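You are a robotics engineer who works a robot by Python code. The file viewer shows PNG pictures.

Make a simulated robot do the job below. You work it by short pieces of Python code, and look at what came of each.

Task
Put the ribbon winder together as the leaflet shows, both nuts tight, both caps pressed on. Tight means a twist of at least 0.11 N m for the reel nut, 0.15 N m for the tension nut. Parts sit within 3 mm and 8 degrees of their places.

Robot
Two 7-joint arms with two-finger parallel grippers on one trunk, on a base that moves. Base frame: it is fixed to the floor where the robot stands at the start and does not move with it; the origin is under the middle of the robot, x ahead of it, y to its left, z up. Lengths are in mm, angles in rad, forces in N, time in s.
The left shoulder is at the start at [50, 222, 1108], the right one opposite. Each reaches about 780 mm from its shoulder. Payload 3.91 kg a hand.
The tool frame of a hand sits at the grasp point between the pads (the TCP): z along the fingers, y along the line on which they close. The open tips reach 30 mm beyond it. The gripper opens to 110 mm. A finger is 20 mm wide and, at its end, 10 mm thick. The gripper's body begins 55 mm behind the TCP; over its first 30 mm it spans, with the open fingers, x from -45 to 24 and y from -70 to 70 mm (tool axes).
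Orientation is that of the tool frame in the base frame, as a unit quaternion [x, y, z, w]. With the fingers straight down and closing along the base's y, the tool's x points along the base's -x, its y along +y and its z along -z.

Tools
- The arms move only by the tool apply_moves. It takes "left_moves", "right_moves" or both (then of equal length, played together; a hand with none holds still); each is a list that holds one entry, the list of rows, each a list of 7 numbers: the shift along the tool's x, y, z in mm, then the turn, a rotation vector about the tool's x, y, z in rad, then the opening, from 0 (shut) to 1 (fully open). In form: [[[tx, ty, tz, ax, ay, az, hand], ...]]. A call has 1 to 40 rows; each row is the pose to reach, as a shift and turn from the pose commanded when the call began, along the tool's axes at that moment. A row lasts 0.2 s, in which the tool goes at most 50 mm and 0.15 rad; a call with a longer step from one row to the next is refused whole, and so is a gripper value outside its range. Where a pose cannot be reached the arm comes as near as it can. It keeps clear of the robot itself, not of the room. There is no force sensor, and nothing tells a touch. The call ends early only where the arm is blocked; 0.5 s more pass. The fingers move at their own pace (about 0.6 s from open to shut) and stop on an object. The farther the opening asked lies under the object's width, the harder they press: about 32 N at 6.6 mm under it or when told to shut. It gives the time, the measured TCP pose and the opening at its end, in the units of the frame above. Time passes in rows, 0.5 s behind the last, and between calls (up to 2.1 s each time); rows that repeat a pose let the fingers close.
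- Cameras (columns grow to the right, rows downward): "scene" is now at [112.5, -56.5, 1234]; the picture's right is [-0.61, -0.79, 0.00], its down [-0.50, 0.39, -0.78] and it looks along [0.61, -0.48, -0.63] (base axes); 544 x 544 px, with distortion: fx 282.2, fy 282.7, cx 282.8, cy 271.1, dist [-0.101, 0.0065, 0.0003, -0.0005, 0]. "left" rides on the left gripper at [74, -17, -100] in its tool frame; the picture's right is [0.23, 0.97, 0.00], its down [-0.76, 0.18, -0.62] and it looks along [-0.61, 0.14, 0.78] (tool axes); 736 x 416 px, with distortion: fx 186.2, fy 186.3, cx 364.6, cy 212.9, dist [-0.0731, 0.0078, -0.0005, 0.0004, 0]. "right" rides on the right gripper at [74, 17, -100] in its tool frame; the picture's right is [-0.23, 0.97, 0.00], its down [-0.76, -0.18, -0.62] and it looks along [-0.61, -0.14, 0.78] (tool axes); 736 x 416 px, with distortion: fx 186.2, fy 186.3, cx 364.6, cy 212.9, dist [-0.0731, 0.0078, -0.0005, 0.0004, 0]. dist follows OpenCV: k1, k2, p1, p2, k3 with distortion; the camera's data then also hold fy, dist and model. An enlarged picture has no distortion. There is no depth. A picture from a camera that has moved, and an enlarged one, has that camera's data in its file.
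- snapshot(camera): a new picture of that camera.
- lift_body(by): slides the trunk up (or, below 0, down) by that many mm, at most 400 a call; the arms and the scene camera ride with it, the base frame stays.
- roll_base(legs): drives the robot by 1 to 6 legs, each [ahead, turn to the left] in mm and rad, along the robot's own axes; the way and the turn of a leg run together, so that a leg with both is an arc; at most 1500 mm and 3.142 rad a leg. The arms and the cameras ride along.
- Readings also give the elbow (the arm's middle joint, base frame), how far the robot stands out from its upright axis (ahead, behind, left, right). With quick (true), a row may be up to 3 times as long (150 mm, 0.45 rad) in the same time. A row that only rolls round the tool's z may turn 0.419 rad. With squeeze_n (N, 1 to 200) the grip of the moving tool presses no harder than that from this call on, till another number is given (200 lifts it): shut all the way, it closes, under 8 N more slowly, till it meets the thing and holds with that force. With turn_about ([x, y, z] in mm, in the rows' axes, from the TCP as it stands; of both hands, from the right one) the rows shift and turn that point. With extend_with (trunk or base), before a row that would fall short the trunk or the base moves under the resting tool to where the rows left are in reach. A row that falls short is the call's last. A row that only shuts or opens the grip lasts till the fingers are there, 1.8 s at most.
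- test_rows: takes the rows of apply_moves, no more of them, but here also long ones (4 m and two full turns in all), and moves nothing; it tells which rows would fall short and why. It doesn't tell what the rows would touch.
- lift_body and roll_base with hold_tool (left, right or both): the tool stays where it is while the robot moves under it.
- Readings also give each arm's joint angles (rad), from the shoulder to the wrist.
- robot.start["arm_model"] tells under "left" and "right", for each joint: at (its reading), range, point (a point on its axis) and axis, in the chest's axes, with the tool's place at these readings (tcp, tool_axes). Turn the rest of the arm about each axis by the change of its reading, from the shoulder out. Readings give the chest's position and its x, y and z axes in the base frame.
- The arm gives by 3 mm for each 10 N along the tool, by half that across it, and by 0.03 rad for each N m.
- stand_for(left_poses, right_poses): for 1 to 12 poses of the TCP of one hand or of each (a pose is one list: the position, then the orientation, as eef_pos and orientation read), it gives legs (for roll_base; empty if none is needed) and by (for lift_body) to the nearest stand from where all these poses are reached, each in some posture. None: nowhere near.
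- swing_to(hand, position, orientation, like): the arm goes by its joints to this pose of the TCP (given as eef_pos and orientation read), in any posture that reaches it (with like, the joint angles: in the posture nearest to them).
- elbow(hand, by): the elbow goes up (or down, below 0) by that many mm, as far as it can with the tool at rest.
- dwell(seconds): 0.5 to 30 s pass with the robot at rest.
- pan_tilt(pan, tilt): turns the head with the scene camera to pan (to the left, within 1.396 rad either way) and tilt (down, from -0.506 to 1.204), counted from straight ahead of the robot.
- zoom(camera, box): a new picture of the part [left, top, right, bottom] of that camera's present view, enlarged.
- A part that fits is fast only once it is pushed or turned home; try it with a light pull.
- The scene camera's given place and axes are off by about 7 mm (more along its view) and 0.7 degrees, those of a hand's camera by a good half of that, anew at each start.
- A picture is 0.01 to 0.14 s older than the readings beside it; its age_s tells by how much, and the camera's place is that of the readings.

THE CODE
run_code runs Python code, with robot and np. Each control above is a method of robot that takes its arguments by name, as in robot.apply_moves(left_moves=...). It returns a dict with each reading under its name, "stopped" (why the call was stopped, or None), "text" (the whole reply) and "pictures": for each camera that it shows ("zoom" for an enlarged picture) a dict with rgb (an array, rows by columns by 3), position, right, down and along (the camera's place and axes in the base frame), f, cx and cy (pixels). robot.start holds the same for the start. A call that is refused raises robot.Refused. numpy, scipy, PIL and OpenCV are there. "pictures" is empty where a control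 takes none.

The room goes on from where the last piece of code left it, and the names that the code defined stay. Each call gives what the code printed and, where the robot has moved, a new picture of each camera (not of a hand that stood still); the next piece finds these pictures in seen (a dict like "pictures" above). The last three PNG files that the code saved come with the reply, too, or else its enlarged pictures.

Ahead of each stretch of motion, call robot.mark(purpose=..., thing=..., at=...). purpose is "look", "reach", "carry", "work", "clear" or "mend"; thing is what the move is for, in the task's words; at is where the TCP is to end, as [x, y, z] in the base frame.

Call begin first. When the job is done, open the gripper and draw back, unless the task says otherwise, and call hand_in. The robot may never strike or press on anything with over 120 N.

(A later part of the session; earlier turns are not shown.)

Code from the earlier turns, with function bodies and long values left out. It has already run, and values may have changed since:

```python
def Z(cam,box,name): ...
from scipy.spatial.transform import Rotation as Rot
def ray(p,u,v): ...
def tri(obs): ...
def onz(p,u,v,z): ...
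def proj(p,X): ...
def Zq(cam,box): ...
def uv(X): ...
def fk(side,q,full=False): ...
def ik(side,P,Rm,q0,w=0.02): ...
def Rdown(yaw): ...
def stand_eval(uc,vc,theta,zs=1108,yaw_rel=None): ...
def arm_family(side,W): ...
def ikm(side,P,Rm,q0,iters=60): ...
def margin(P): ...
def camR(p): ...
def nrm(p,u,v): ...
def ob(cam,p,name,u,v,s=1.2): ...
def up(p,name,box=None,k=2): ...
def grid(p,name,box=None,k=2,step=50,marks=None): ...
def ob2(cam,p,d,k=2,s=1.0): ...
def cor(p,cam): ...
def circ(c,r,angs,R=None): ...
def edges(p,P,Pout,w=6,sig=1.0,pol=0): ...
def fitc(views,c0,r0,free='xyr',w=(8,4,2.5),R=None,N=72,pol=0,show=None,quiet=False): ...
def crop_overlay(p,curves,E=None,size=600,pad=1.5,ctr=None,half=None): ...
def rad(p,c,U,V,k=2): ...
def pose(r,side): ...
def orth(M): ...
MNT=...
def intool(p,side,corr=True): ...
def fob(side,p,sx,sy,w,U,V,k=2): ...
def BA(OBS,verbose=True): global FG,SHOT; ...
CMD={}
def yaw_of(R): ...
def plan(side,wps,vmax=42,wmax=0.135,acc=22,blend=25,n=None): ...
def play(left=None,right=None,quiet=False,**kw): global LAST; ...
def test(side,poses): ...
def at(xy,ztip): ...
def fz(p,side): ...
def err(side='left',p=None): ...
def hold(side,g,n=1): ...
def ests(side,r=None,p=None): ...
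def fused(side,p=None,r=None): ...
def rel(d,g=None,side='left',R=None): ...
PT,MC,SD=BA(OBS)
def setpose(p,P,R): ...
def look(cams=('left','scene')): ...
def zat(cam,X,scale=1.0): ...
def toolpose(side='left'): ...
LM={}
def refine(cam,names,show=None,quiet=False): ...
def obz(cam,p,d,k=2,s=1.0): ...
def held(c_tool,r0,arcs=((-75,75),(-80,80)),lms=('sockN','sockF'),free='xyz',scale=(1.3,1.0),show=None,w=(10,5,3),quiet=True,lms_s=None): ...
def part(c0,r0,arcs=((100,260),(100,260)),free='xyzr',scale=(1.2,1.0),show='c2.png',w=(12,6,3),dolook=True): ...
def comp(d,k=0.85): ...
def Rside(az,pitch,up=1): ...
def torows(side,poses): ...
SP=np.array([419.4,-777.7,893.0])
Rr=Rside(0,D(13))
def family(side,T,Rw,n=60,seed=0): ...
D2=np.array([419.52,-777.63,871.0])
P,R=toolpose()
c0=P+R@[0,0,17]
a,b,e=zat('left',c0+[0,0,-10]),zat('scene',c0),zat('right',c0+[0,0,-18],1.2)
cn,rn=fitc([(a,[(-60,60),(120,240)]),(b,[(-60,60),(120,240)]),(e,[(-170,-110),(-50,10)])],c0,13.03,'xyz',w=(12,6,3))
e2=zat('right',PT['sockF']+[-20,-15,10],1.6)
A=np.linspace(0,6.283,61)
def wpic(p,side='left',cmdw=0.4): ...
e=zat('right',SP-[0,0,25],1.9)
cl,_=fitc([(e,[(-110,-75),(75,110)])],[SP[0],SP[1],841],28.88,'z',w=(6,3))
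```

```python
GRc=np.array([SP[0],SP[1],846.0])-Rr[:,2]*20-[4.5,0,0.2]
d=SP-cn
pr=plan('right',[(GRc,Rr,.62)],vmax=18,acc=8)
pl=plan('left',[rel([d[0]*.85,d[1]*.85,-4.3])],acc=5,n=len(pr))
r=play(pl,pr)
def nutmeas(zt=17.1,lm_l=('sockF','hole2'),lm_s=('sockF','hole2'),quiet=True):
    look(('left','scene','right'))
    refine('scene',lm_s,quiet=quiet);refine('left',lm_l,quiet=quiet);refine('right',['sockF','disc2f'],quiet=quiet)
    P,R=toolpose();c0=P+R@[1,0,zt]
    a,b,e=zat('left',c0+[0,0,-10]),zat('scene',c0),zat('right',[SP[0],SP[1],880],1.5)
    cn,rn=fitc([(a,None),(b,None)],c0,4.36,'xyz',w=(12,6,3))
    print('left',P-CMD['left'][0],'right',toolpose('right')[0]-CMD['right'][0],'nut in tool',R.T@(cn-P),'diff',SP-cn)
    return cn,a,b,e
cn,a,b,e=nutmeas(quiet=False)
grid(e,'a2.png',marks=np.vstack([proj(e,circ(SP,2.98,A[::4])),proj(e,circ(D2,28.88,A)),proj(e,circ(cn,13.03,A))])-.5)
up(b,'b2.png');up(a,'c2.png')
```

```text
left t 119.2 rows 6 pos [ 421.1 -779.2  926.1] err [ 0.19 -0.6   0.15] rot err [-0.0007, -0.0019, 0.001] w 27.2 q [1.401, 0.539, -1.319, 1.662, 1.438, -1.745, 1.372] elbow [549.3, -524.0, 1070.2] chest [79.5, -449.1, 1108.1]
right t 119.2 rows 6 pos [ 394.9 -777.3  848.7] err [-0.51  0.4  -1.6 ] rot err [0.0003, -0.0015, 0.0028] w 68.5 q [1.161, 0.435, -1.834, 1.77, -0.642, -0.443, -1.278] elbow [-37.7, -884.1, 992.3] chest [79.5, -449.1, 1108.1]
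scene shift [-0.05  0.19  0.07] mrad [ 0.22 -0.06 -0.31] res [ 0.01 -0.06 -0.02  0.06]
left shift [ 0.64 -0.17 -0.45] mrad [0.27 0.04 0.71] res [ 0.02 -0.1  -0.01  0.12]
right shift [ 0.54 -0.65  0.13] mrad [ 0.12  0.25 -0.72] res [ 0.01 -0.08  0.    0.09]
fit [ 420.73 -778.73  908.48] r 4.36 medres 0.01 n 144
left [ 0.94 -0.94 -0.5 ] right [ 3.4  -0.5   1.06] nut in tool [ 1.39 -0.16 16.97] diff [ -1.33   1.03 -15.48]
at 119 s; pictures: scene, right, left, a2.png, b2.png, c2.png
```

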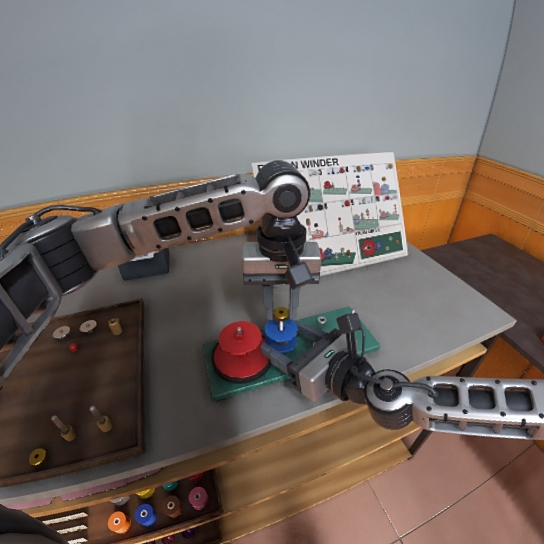

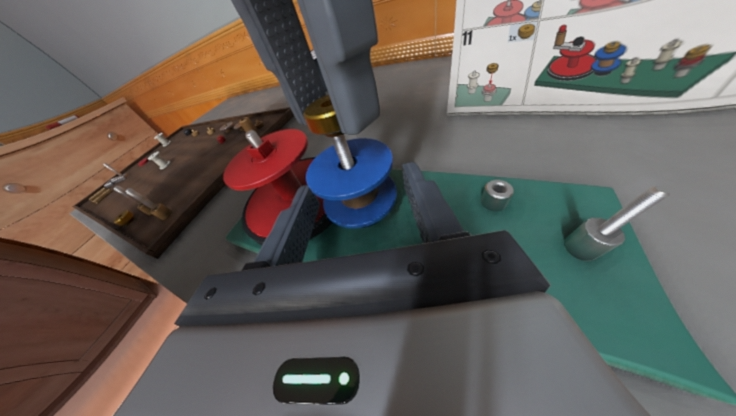

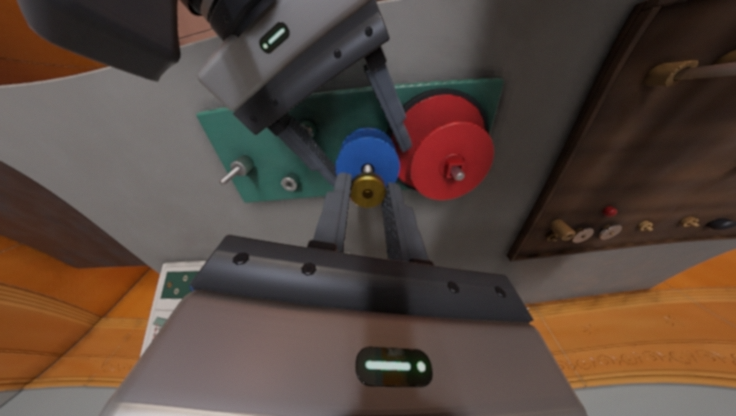

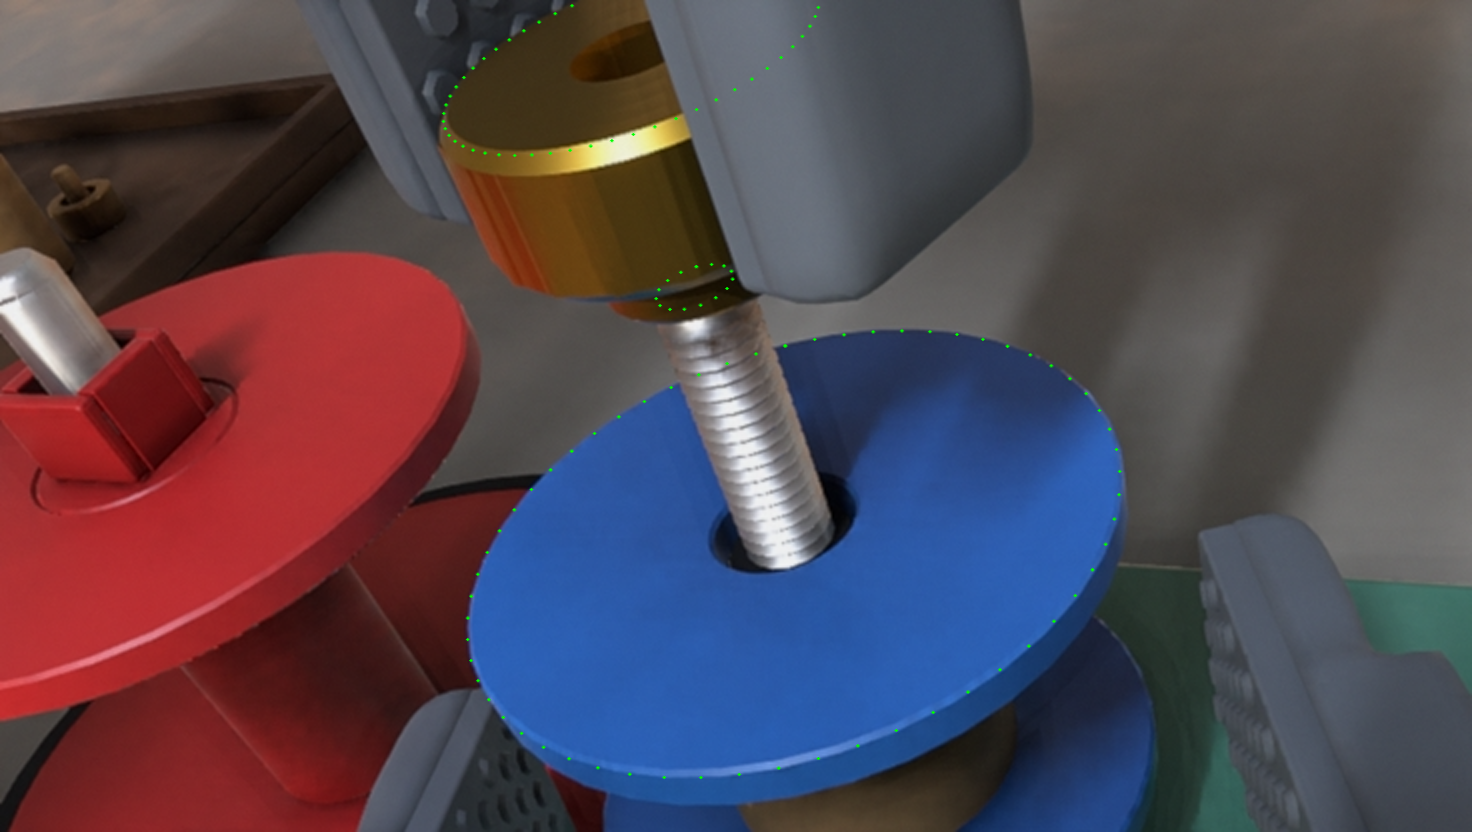

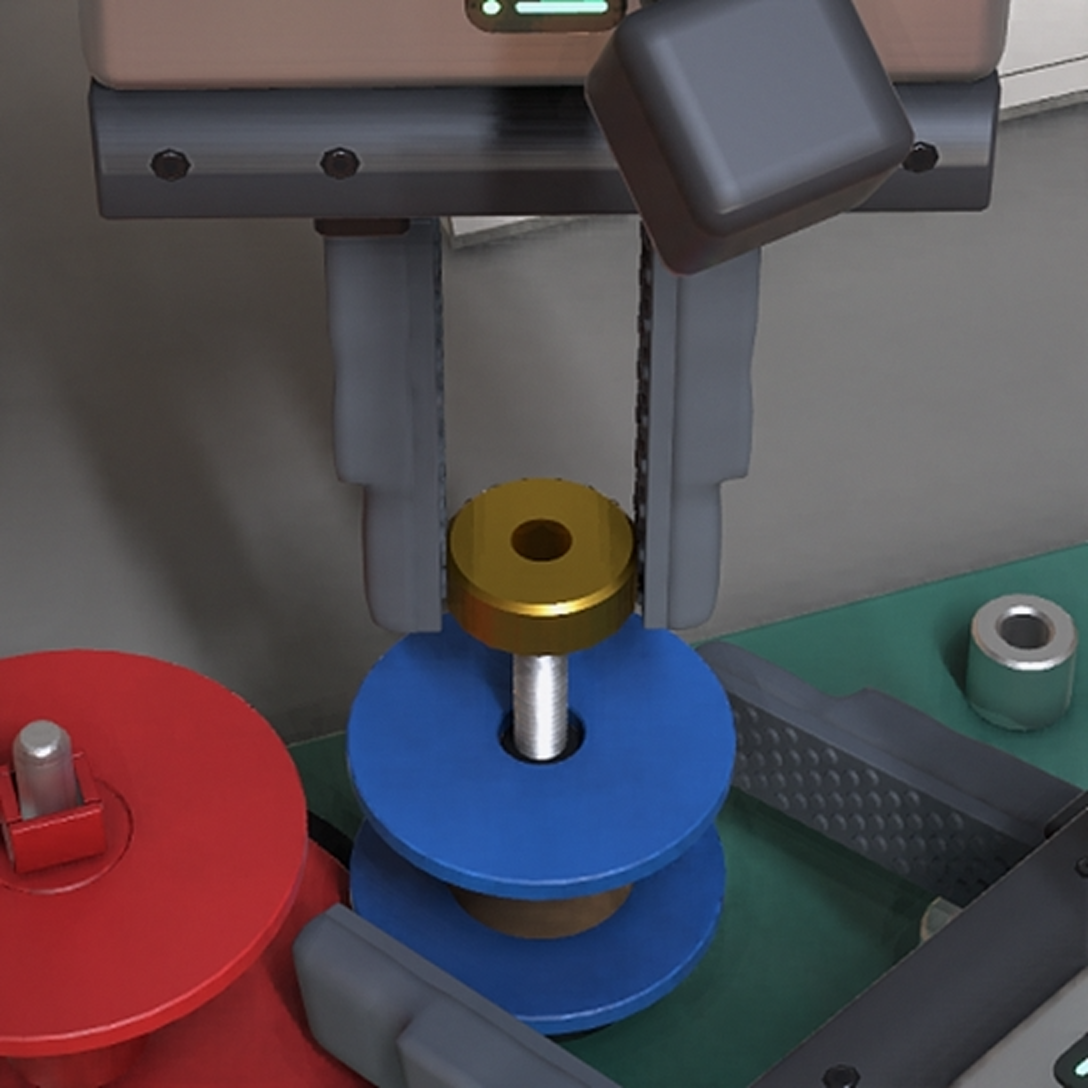

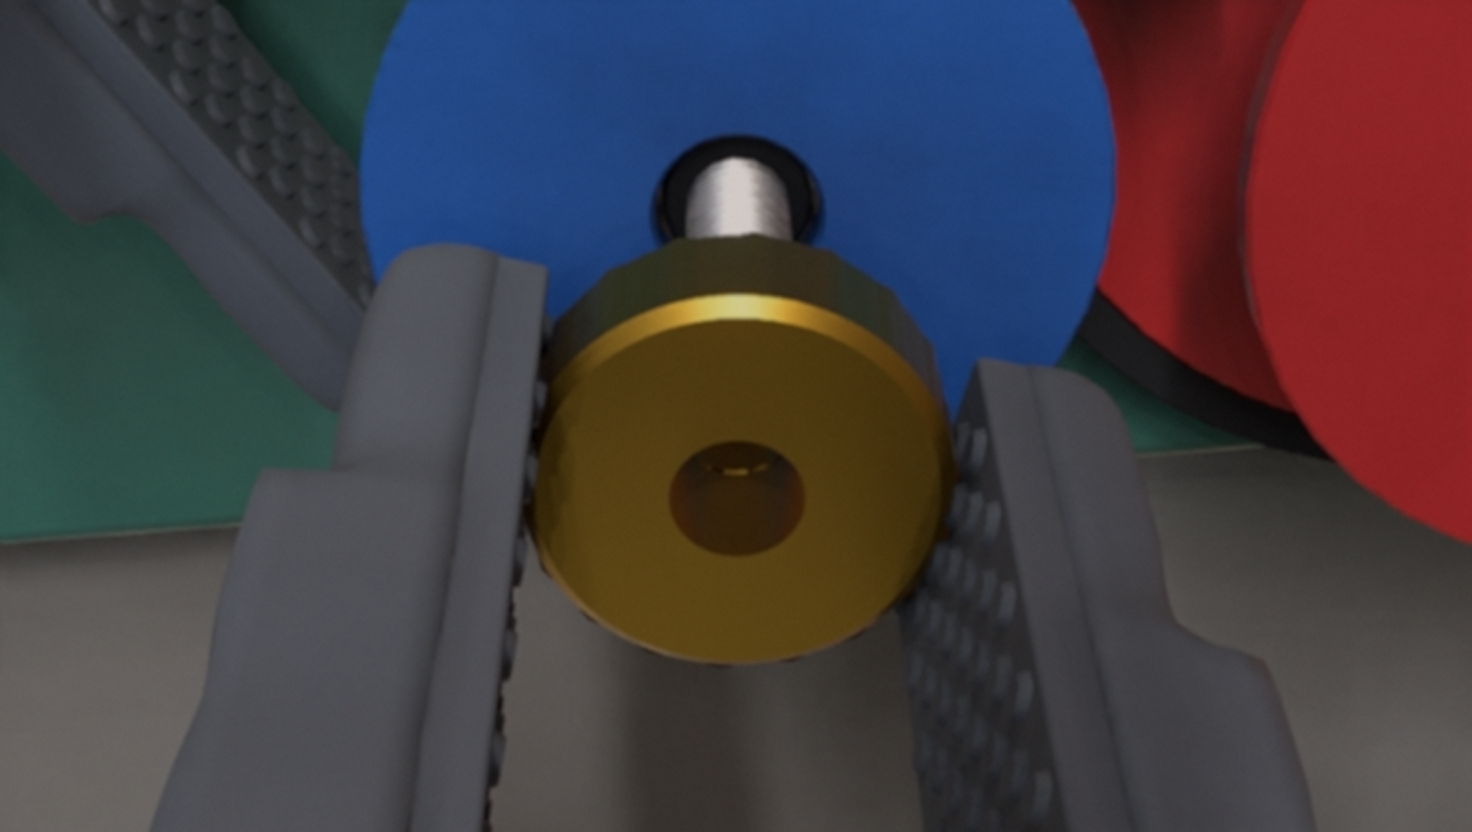

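```python
d=SP-cn
r=play(plan('left',[rel([d[0]*.8,d[1]*.8,0.3])],acc=4))
cn,a,b,e=nutmeas();d=SP-cn
if np.linalg.norm(d[:2])<0.8:
    r=play(plan('left',[rel([d[0]*.5,d[1]*.5,893+15-cn[2]-5])],acc=3))
    cn,a,b,e=nutmeas()
grid(e,'a2.png',marks=np.vstack([proj(e,circ(SP,2.98,A[::4])),proj(e,circ(D2,28.88,A)),proj(e,circ(cn,13.03,A))])-.5)
```

```text
left t 119.6 rows 1 pos [ 421.2 -779.6  925.6] err [ 1.36 -1.82 -0.65] rot err [0.0012, -0.0026, 0.001] w 27.2 q [1.401, 0.539, -1.318, 1.665, 1.438, -1.747, 1.375] elbow [549.3, -524.0, 1070.2] chest [79.4, -449.0, 1108.1]
fit [ 420.38 -778.26  908.63] r 4.36 medres 0.02 n 144
left [ 1.44 -1.2  -0.29] right [ 3.31 -0.21  0.99] nut in tool [ 1.16 -0.1  17.32] diff [ -0.98   0.56 -15.63]
at 120 s; pictures: scene, a2.png
```

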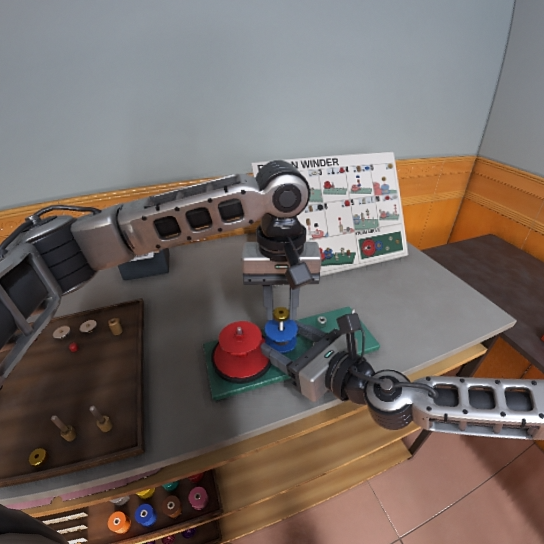

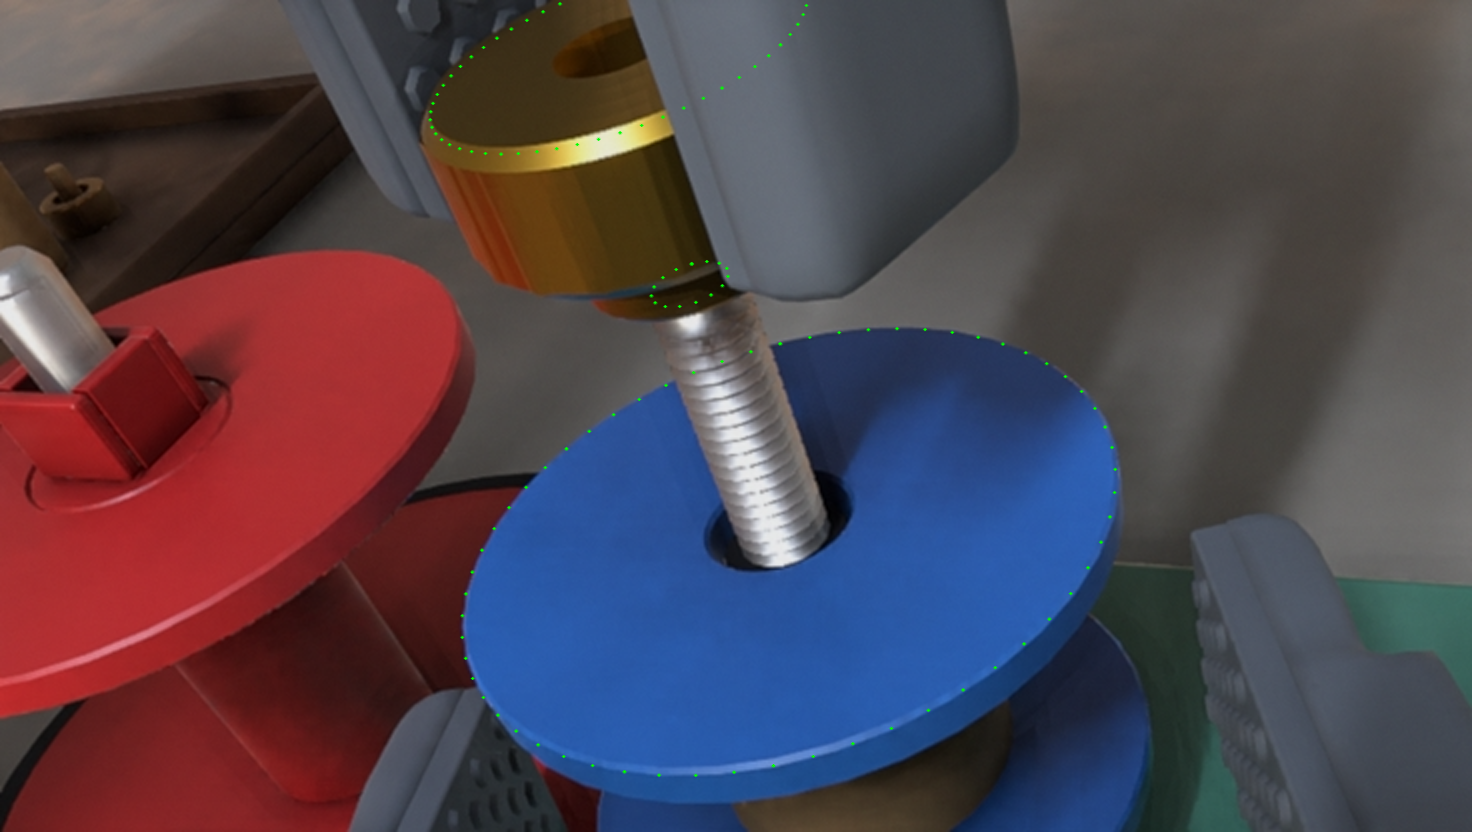

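```python
P=CMD['left'][0];R=CMD['left'][1]
ps=[(P+[-.75,.3,-.2],R,0),(P+[-.75,.3,-2.5],R,0),(P+[-.75,.3,-5.3],R,0)]
r=play(ps)
cn,a,b,e=nutmeas()
grid(e,'a2.png',marks=np.vstack([proj(e,circ(SP,2.98,A[::4])),proj(e,circ(D2,28.88,A)),proj(e,circ(cn,13.03,A))])-.5)
up(a,'b2.png')
```

```text
left t 120.6 rows 3 pos [ 418.9 -779.4  921.8] err [-0.19 -1.92  0.85] rot err [0.0012, -0.0026, 0.001] w 27.2 q [1.393, 0.536, -1.323, 1.665, 1.429, -1.74, 1.379] elbow [547.7, -528.0, 1065.0] chest [79.4, -449.1, 1108.1]
fit [ 418.58 -778.19  904.43] r 4.36 medres 0.23 n 144
left [ 0.22 -1.35  1.12] right [ 3.13 -0.36  0.97] nut in tool [ 0.97 -0.05 17.64] diff [  0.82   0.49 -11.43]
at 121 s; pictures: scene, left, a2.png, b2.png
```

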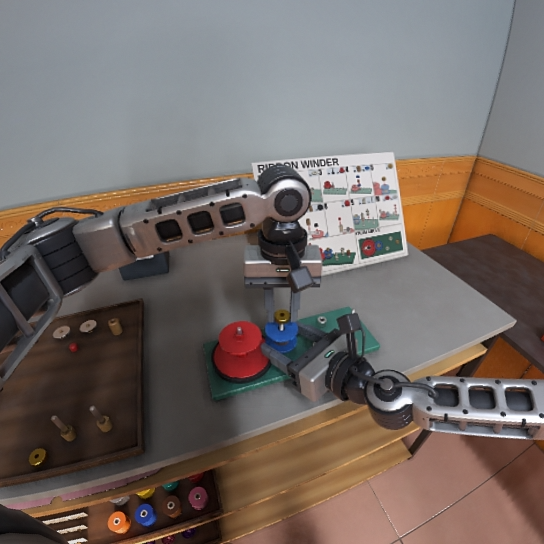

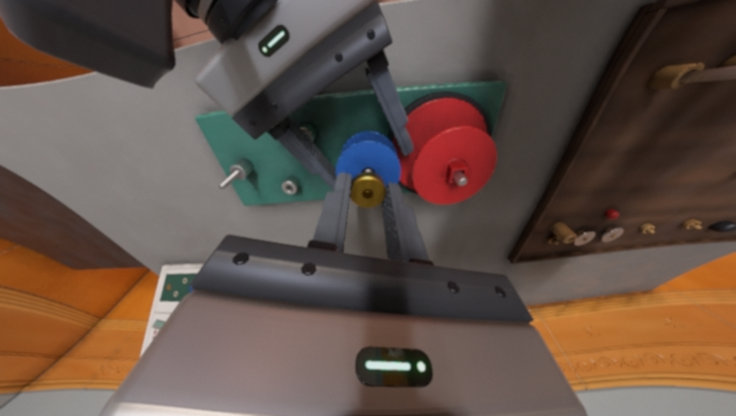

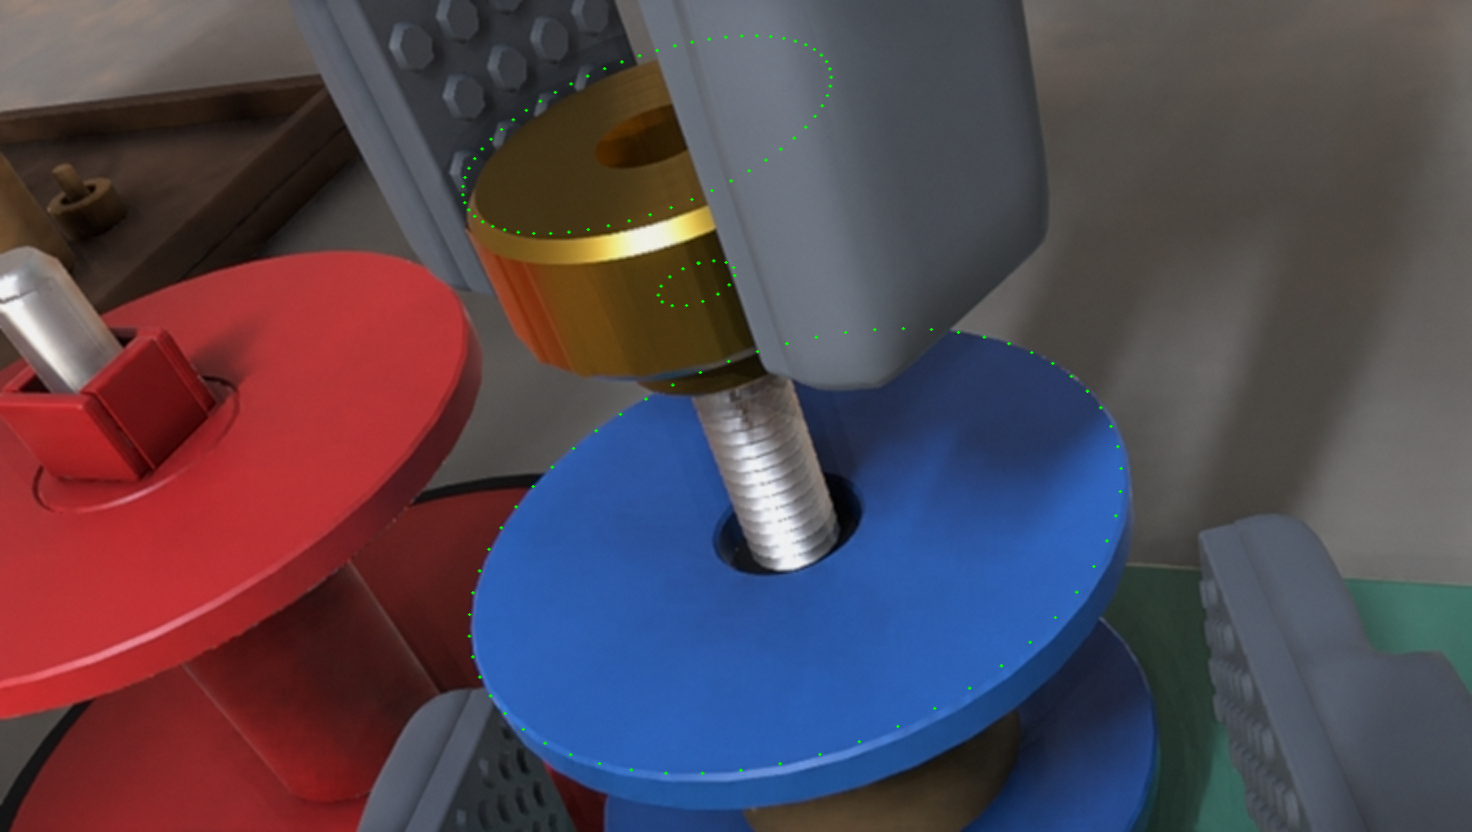

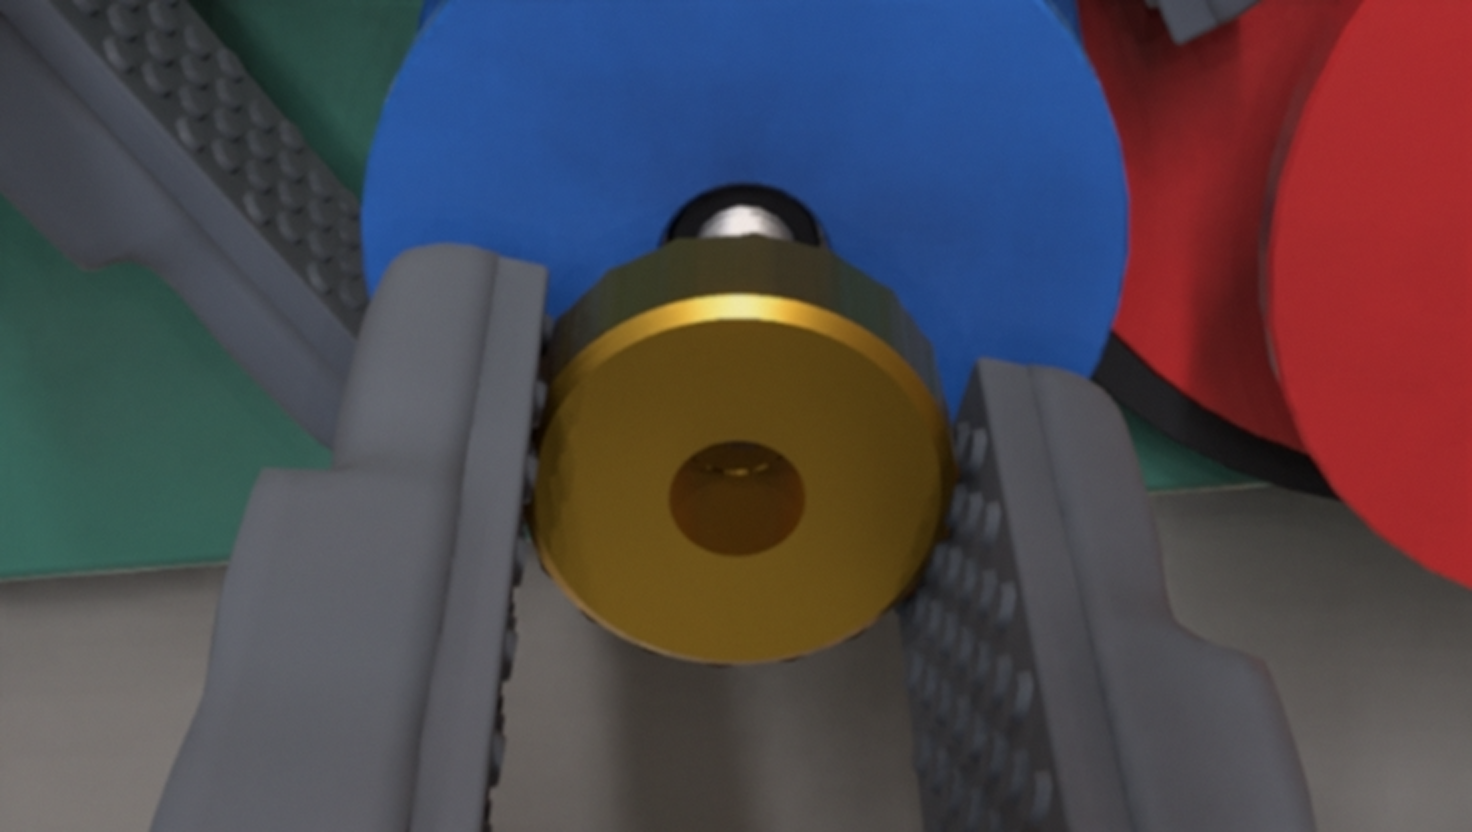

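```python
def nutz(e,z0):
    c,_=fitc([(e,[(-75,30)])],[SP[0],SP[1],z0-1.1],14.0,'z',w=(8,4,2),quiet=True);return c[2]+1.1
r=play(plan('left',[rel([.3,.3,-5])],acc=3))
cn,a,b,e=nutmeas()
grid(e,'a2.png',marks=np.vstack([proj(e,circ(SP,2.98,A[::4])),proj(e,circ(D2,28.88,A)),proj(e,circ(cn,13.03,A))])-.5)
up(a,'b2.png')
```

```text
left t 121.5 rows 3 pos [ 420.5 -778.1  914.4] err [ 1.11 -0.92 -1.55] rot err [0.0012, -0.0026, 0.001] w 27.2 q [1.379, 0.541, -1.328, 1.672, 1.419, -1.73, 1.379] elbow [548.3, -526.2, 1062.7] chest [79.5, -449.1, 1108.1]
fit [ 419.11 -777.7   896.97] r 4.36 medres 0.01 n 144
left [ 0.59 -1.28 -1.65] right [ 3.34 -0.46  0.85] nut in tool [ 1.15 -0.07 17.33] diff [ 0.29  0.   -3.97]
at 122 s; pictures: scene, left, a2.png, b2.png
```

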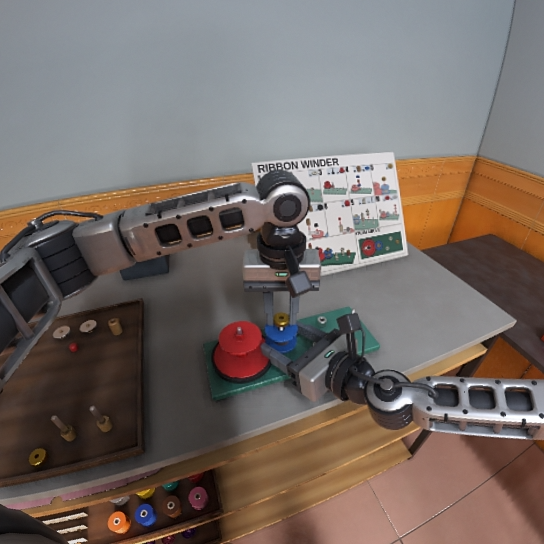

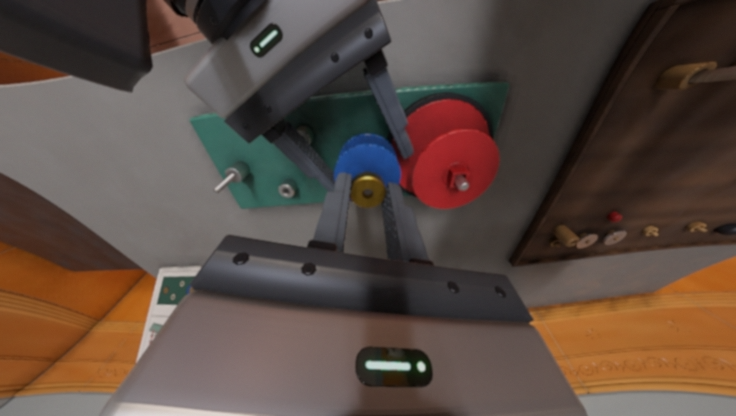

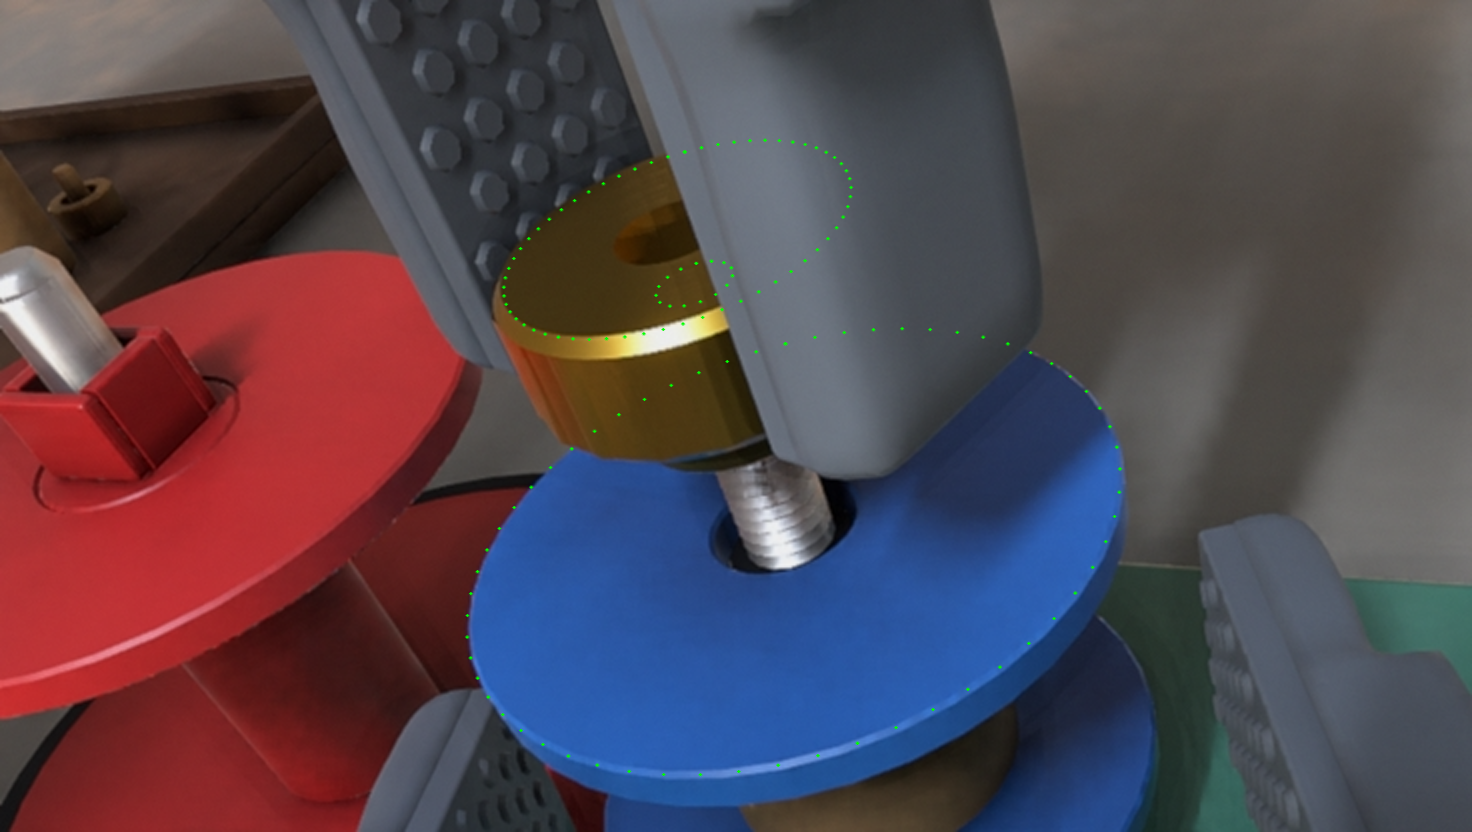

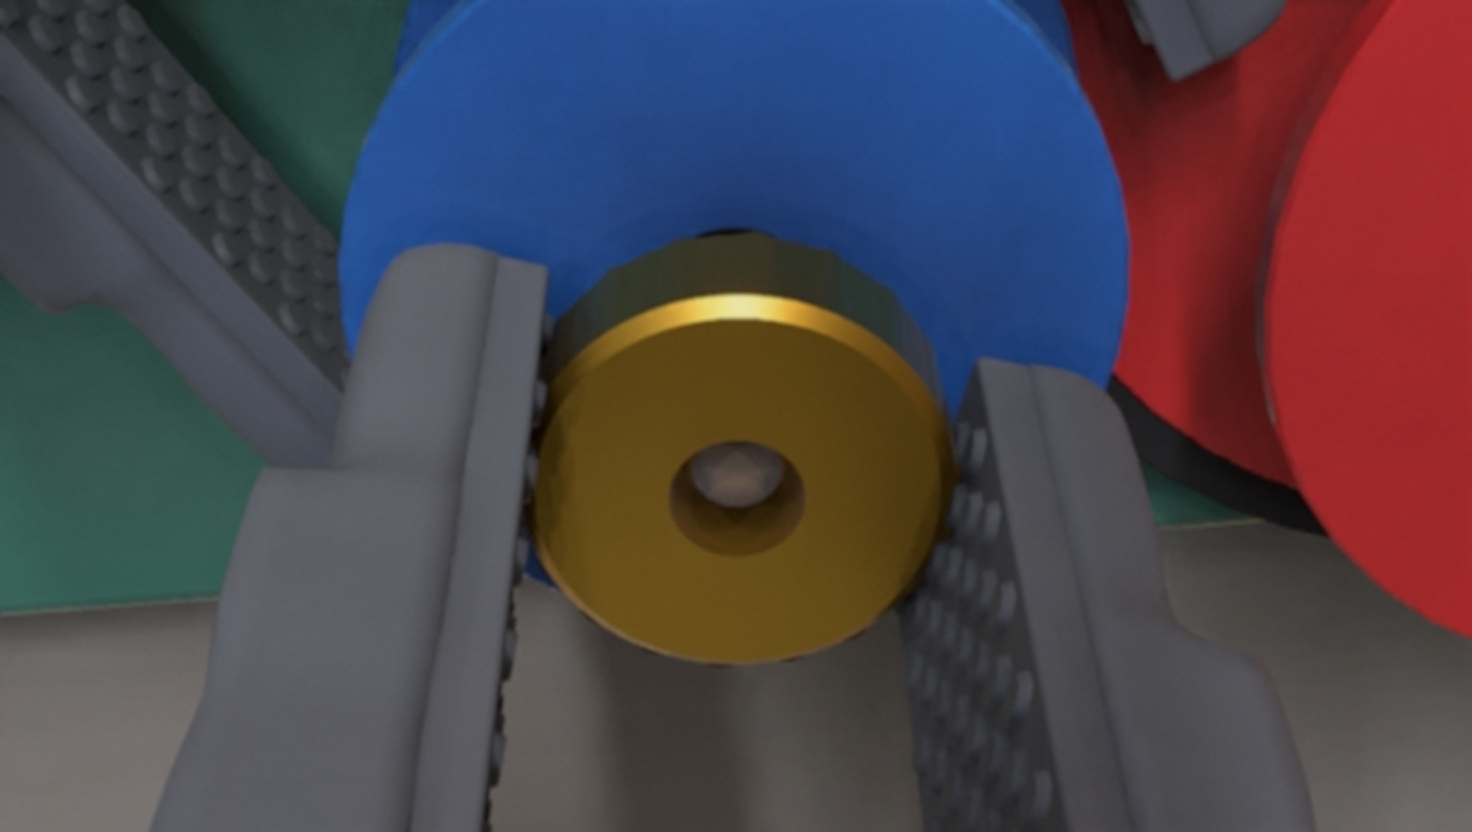

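```python
r=play(plan('left',[rel([0,0,-10.5])],acc=3,vmax=4))
def nutmeas(zt=17.2,lm_l=('sockF',),lm_s=('sockF',),quiet=True):
    look(('left','scene','right'))
    refine('scene',lm_s,quiet=quiet);refine('left',lm_l,quiet=quiet);refine('right',['sockF'],quiet=quiet)
    P,R=toolpose();c0=P+R@[1,0,zt]
    a,b,e=zat('left',c0+[0,0,-3]),zat('scene',c0),zat('right',[SP[0],SP[1],876],1.5)
    cn,rn=fitc([(a,[(-50,50),(130,230)]),(b,[(-50,50),(130,230)])],c0,13.03,'xyz',w=(6,3))
    print('left',P-CMD['left'][0],'right',toolpose('right')[0]-CMD['right'][0],'nut in tool',R.T@(cn-P),'diff',SP-cn)
    return cn,a,b,e
cn,a,b,e=nutmeas()
grid(e,'a2.png',marks=np.vstack([proj(e,circ(SP,2.98,A[::4])),proj(e,circ(D2,28.88,A)),proj(e,circ(cn,13.03,A))])-.5)
up(a,'b2.png')
```

```text
left t 122.6 rows 4 pos [ 419.5 -778.   908.8] err [ 0.11 -0.82  3.35] rot err [-0.0033, -0.003, 0.001] w 27.2 q [1.368, 0.541, -1.333, 1.67, 1.407, -1.717, 1.377] elbow [551.6, -521.2, 1057.6] chest [79.3, -448.8, 1108.3]
fit [ 418.39 -777.18  892.24] r 13.03 medres 0.25 n 80
left [ 0.34 -0.96  3.14] right [2.75 0.22 1.89] nut in tool [ 1.69 -0.2  16.35] diff [ 1.01 -0.52  0.76]
at 123 s; pictures: scene, left, a2.png, b2.png
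```

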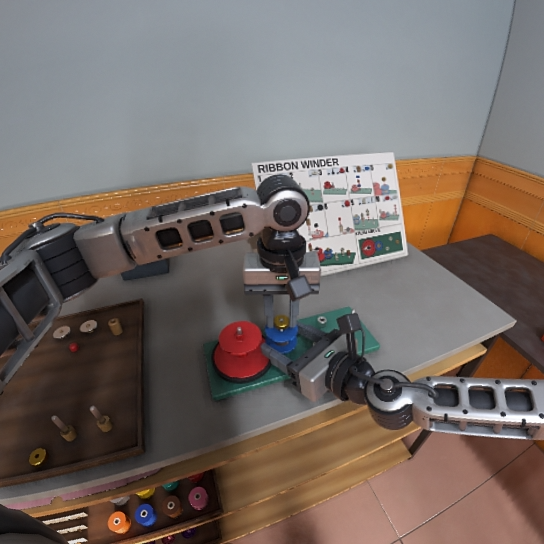

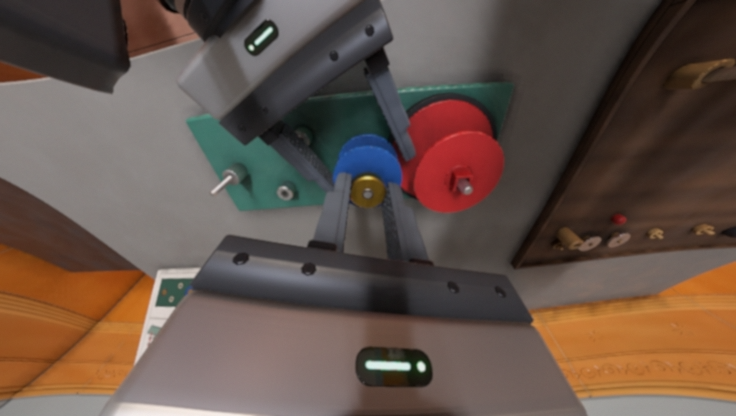

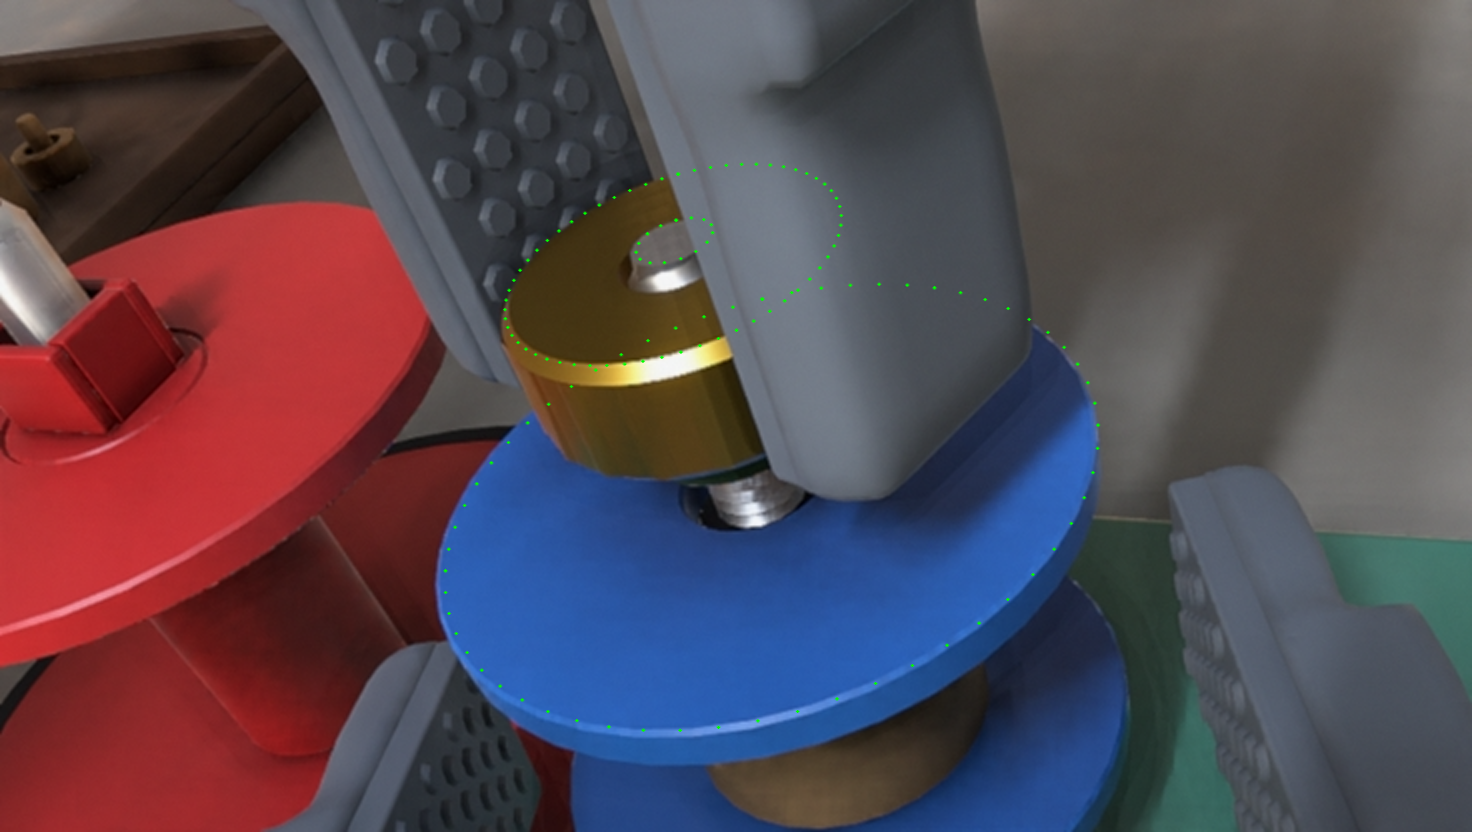

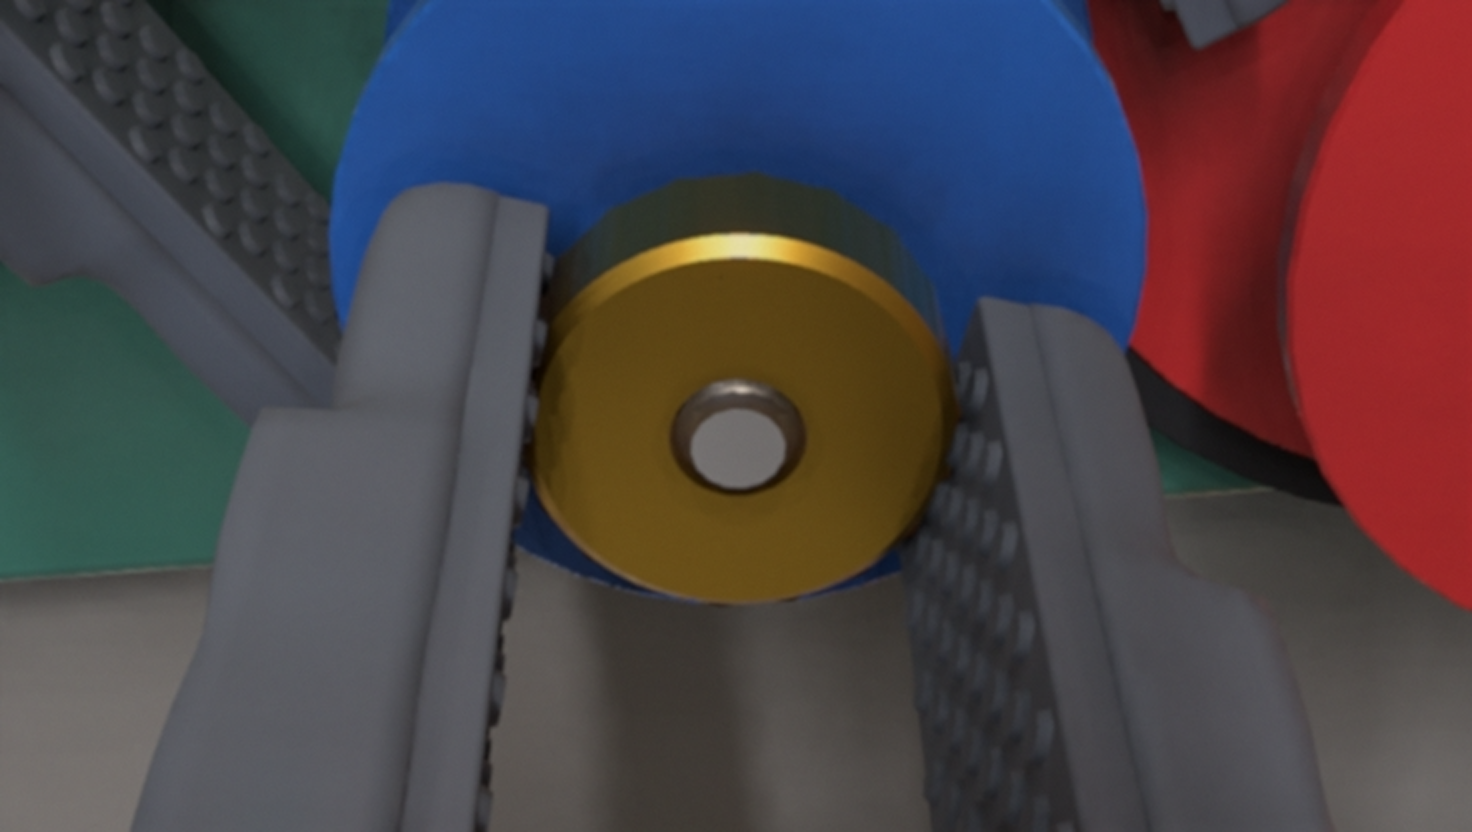

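```python
robot.mark(purpose='work',thing='hold the reel and screw the reel nut down',at=CMD['left'][0].tolist())
r=play(right=hold('right',0.0),squeeze_n=30)
r=play(right=[rel([0,0,-1.1],side='right'),rel([0,0,-2.2],side='right')])
def turn(side,dyaw,dz=0,off=(0,0),g=0,step=0.40,shift=(0,0)):
    P,R,_=CMD[side];o=np.array([off[0],off[1],0.]);C=P+R@o
    N=1
    while True:
        v=np.minimum(step,0.16*(np.minimum(np.arange(N),np.arange(N)[::-1])+1))
        if v.sum()>=abs(dyaw): break
        N+=1
    out=[]
    for s in np.cumsum(v)/v.sum():
        Rn=Rot.from_euler('z',dyaw*s).as_matrix()@R
        out.append((C-Rn@o+np.array([shift[0],shift[1],dz])*s,Rn,g))
    return out
ps=turn('left',-4.25,0,(1.2,0))
try: test('left',ps)
except robot.Refused as ex: print('refused',ex)
cn,a,b,e=nutmeas();E0=e
up(e,'a2.png');up(b,'b2.png')
```

```text
right t 123.6 rows 1 pos [ 394.6 -776.8  848.7] err [-0.81  0.9  -1.6 ] rot err [0.0016, -0.0015, 0.0012] w 56.5 q [1.161, 0.435, -1.834, 1.772, -0.644, -0.443, -1.278] elbow [-40.3, -880.8, 993.1] chest [79.3, -448.8, 1108.1]
right t 124.2 rows 2 pos [ 396.  -777.6  849.5] err [0.59 0.1  1.4 ] rot err [0.0003, -0.0071, 0.0028] w 56.5 q [1.154, 0.435, -1.829, 1.768, -0.653, -0.442, -1.276] elbow [-43.5, -881.5, 992.1] chest [79.2, -448.7, 1108.2]
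13 every row is in reach
fit [ 418.42 -777.23  892.03] r 13.03 medres 0.28 n 79
left [ 0.18 -0.95  3.22] right [3.26 0.27 3.32] nut in tool [ 1.55 -0.12 16.64] diff [ 0.98 -0.47  0.97]
at 124 s; pictures: scene, right, a2.png, b2.png
```

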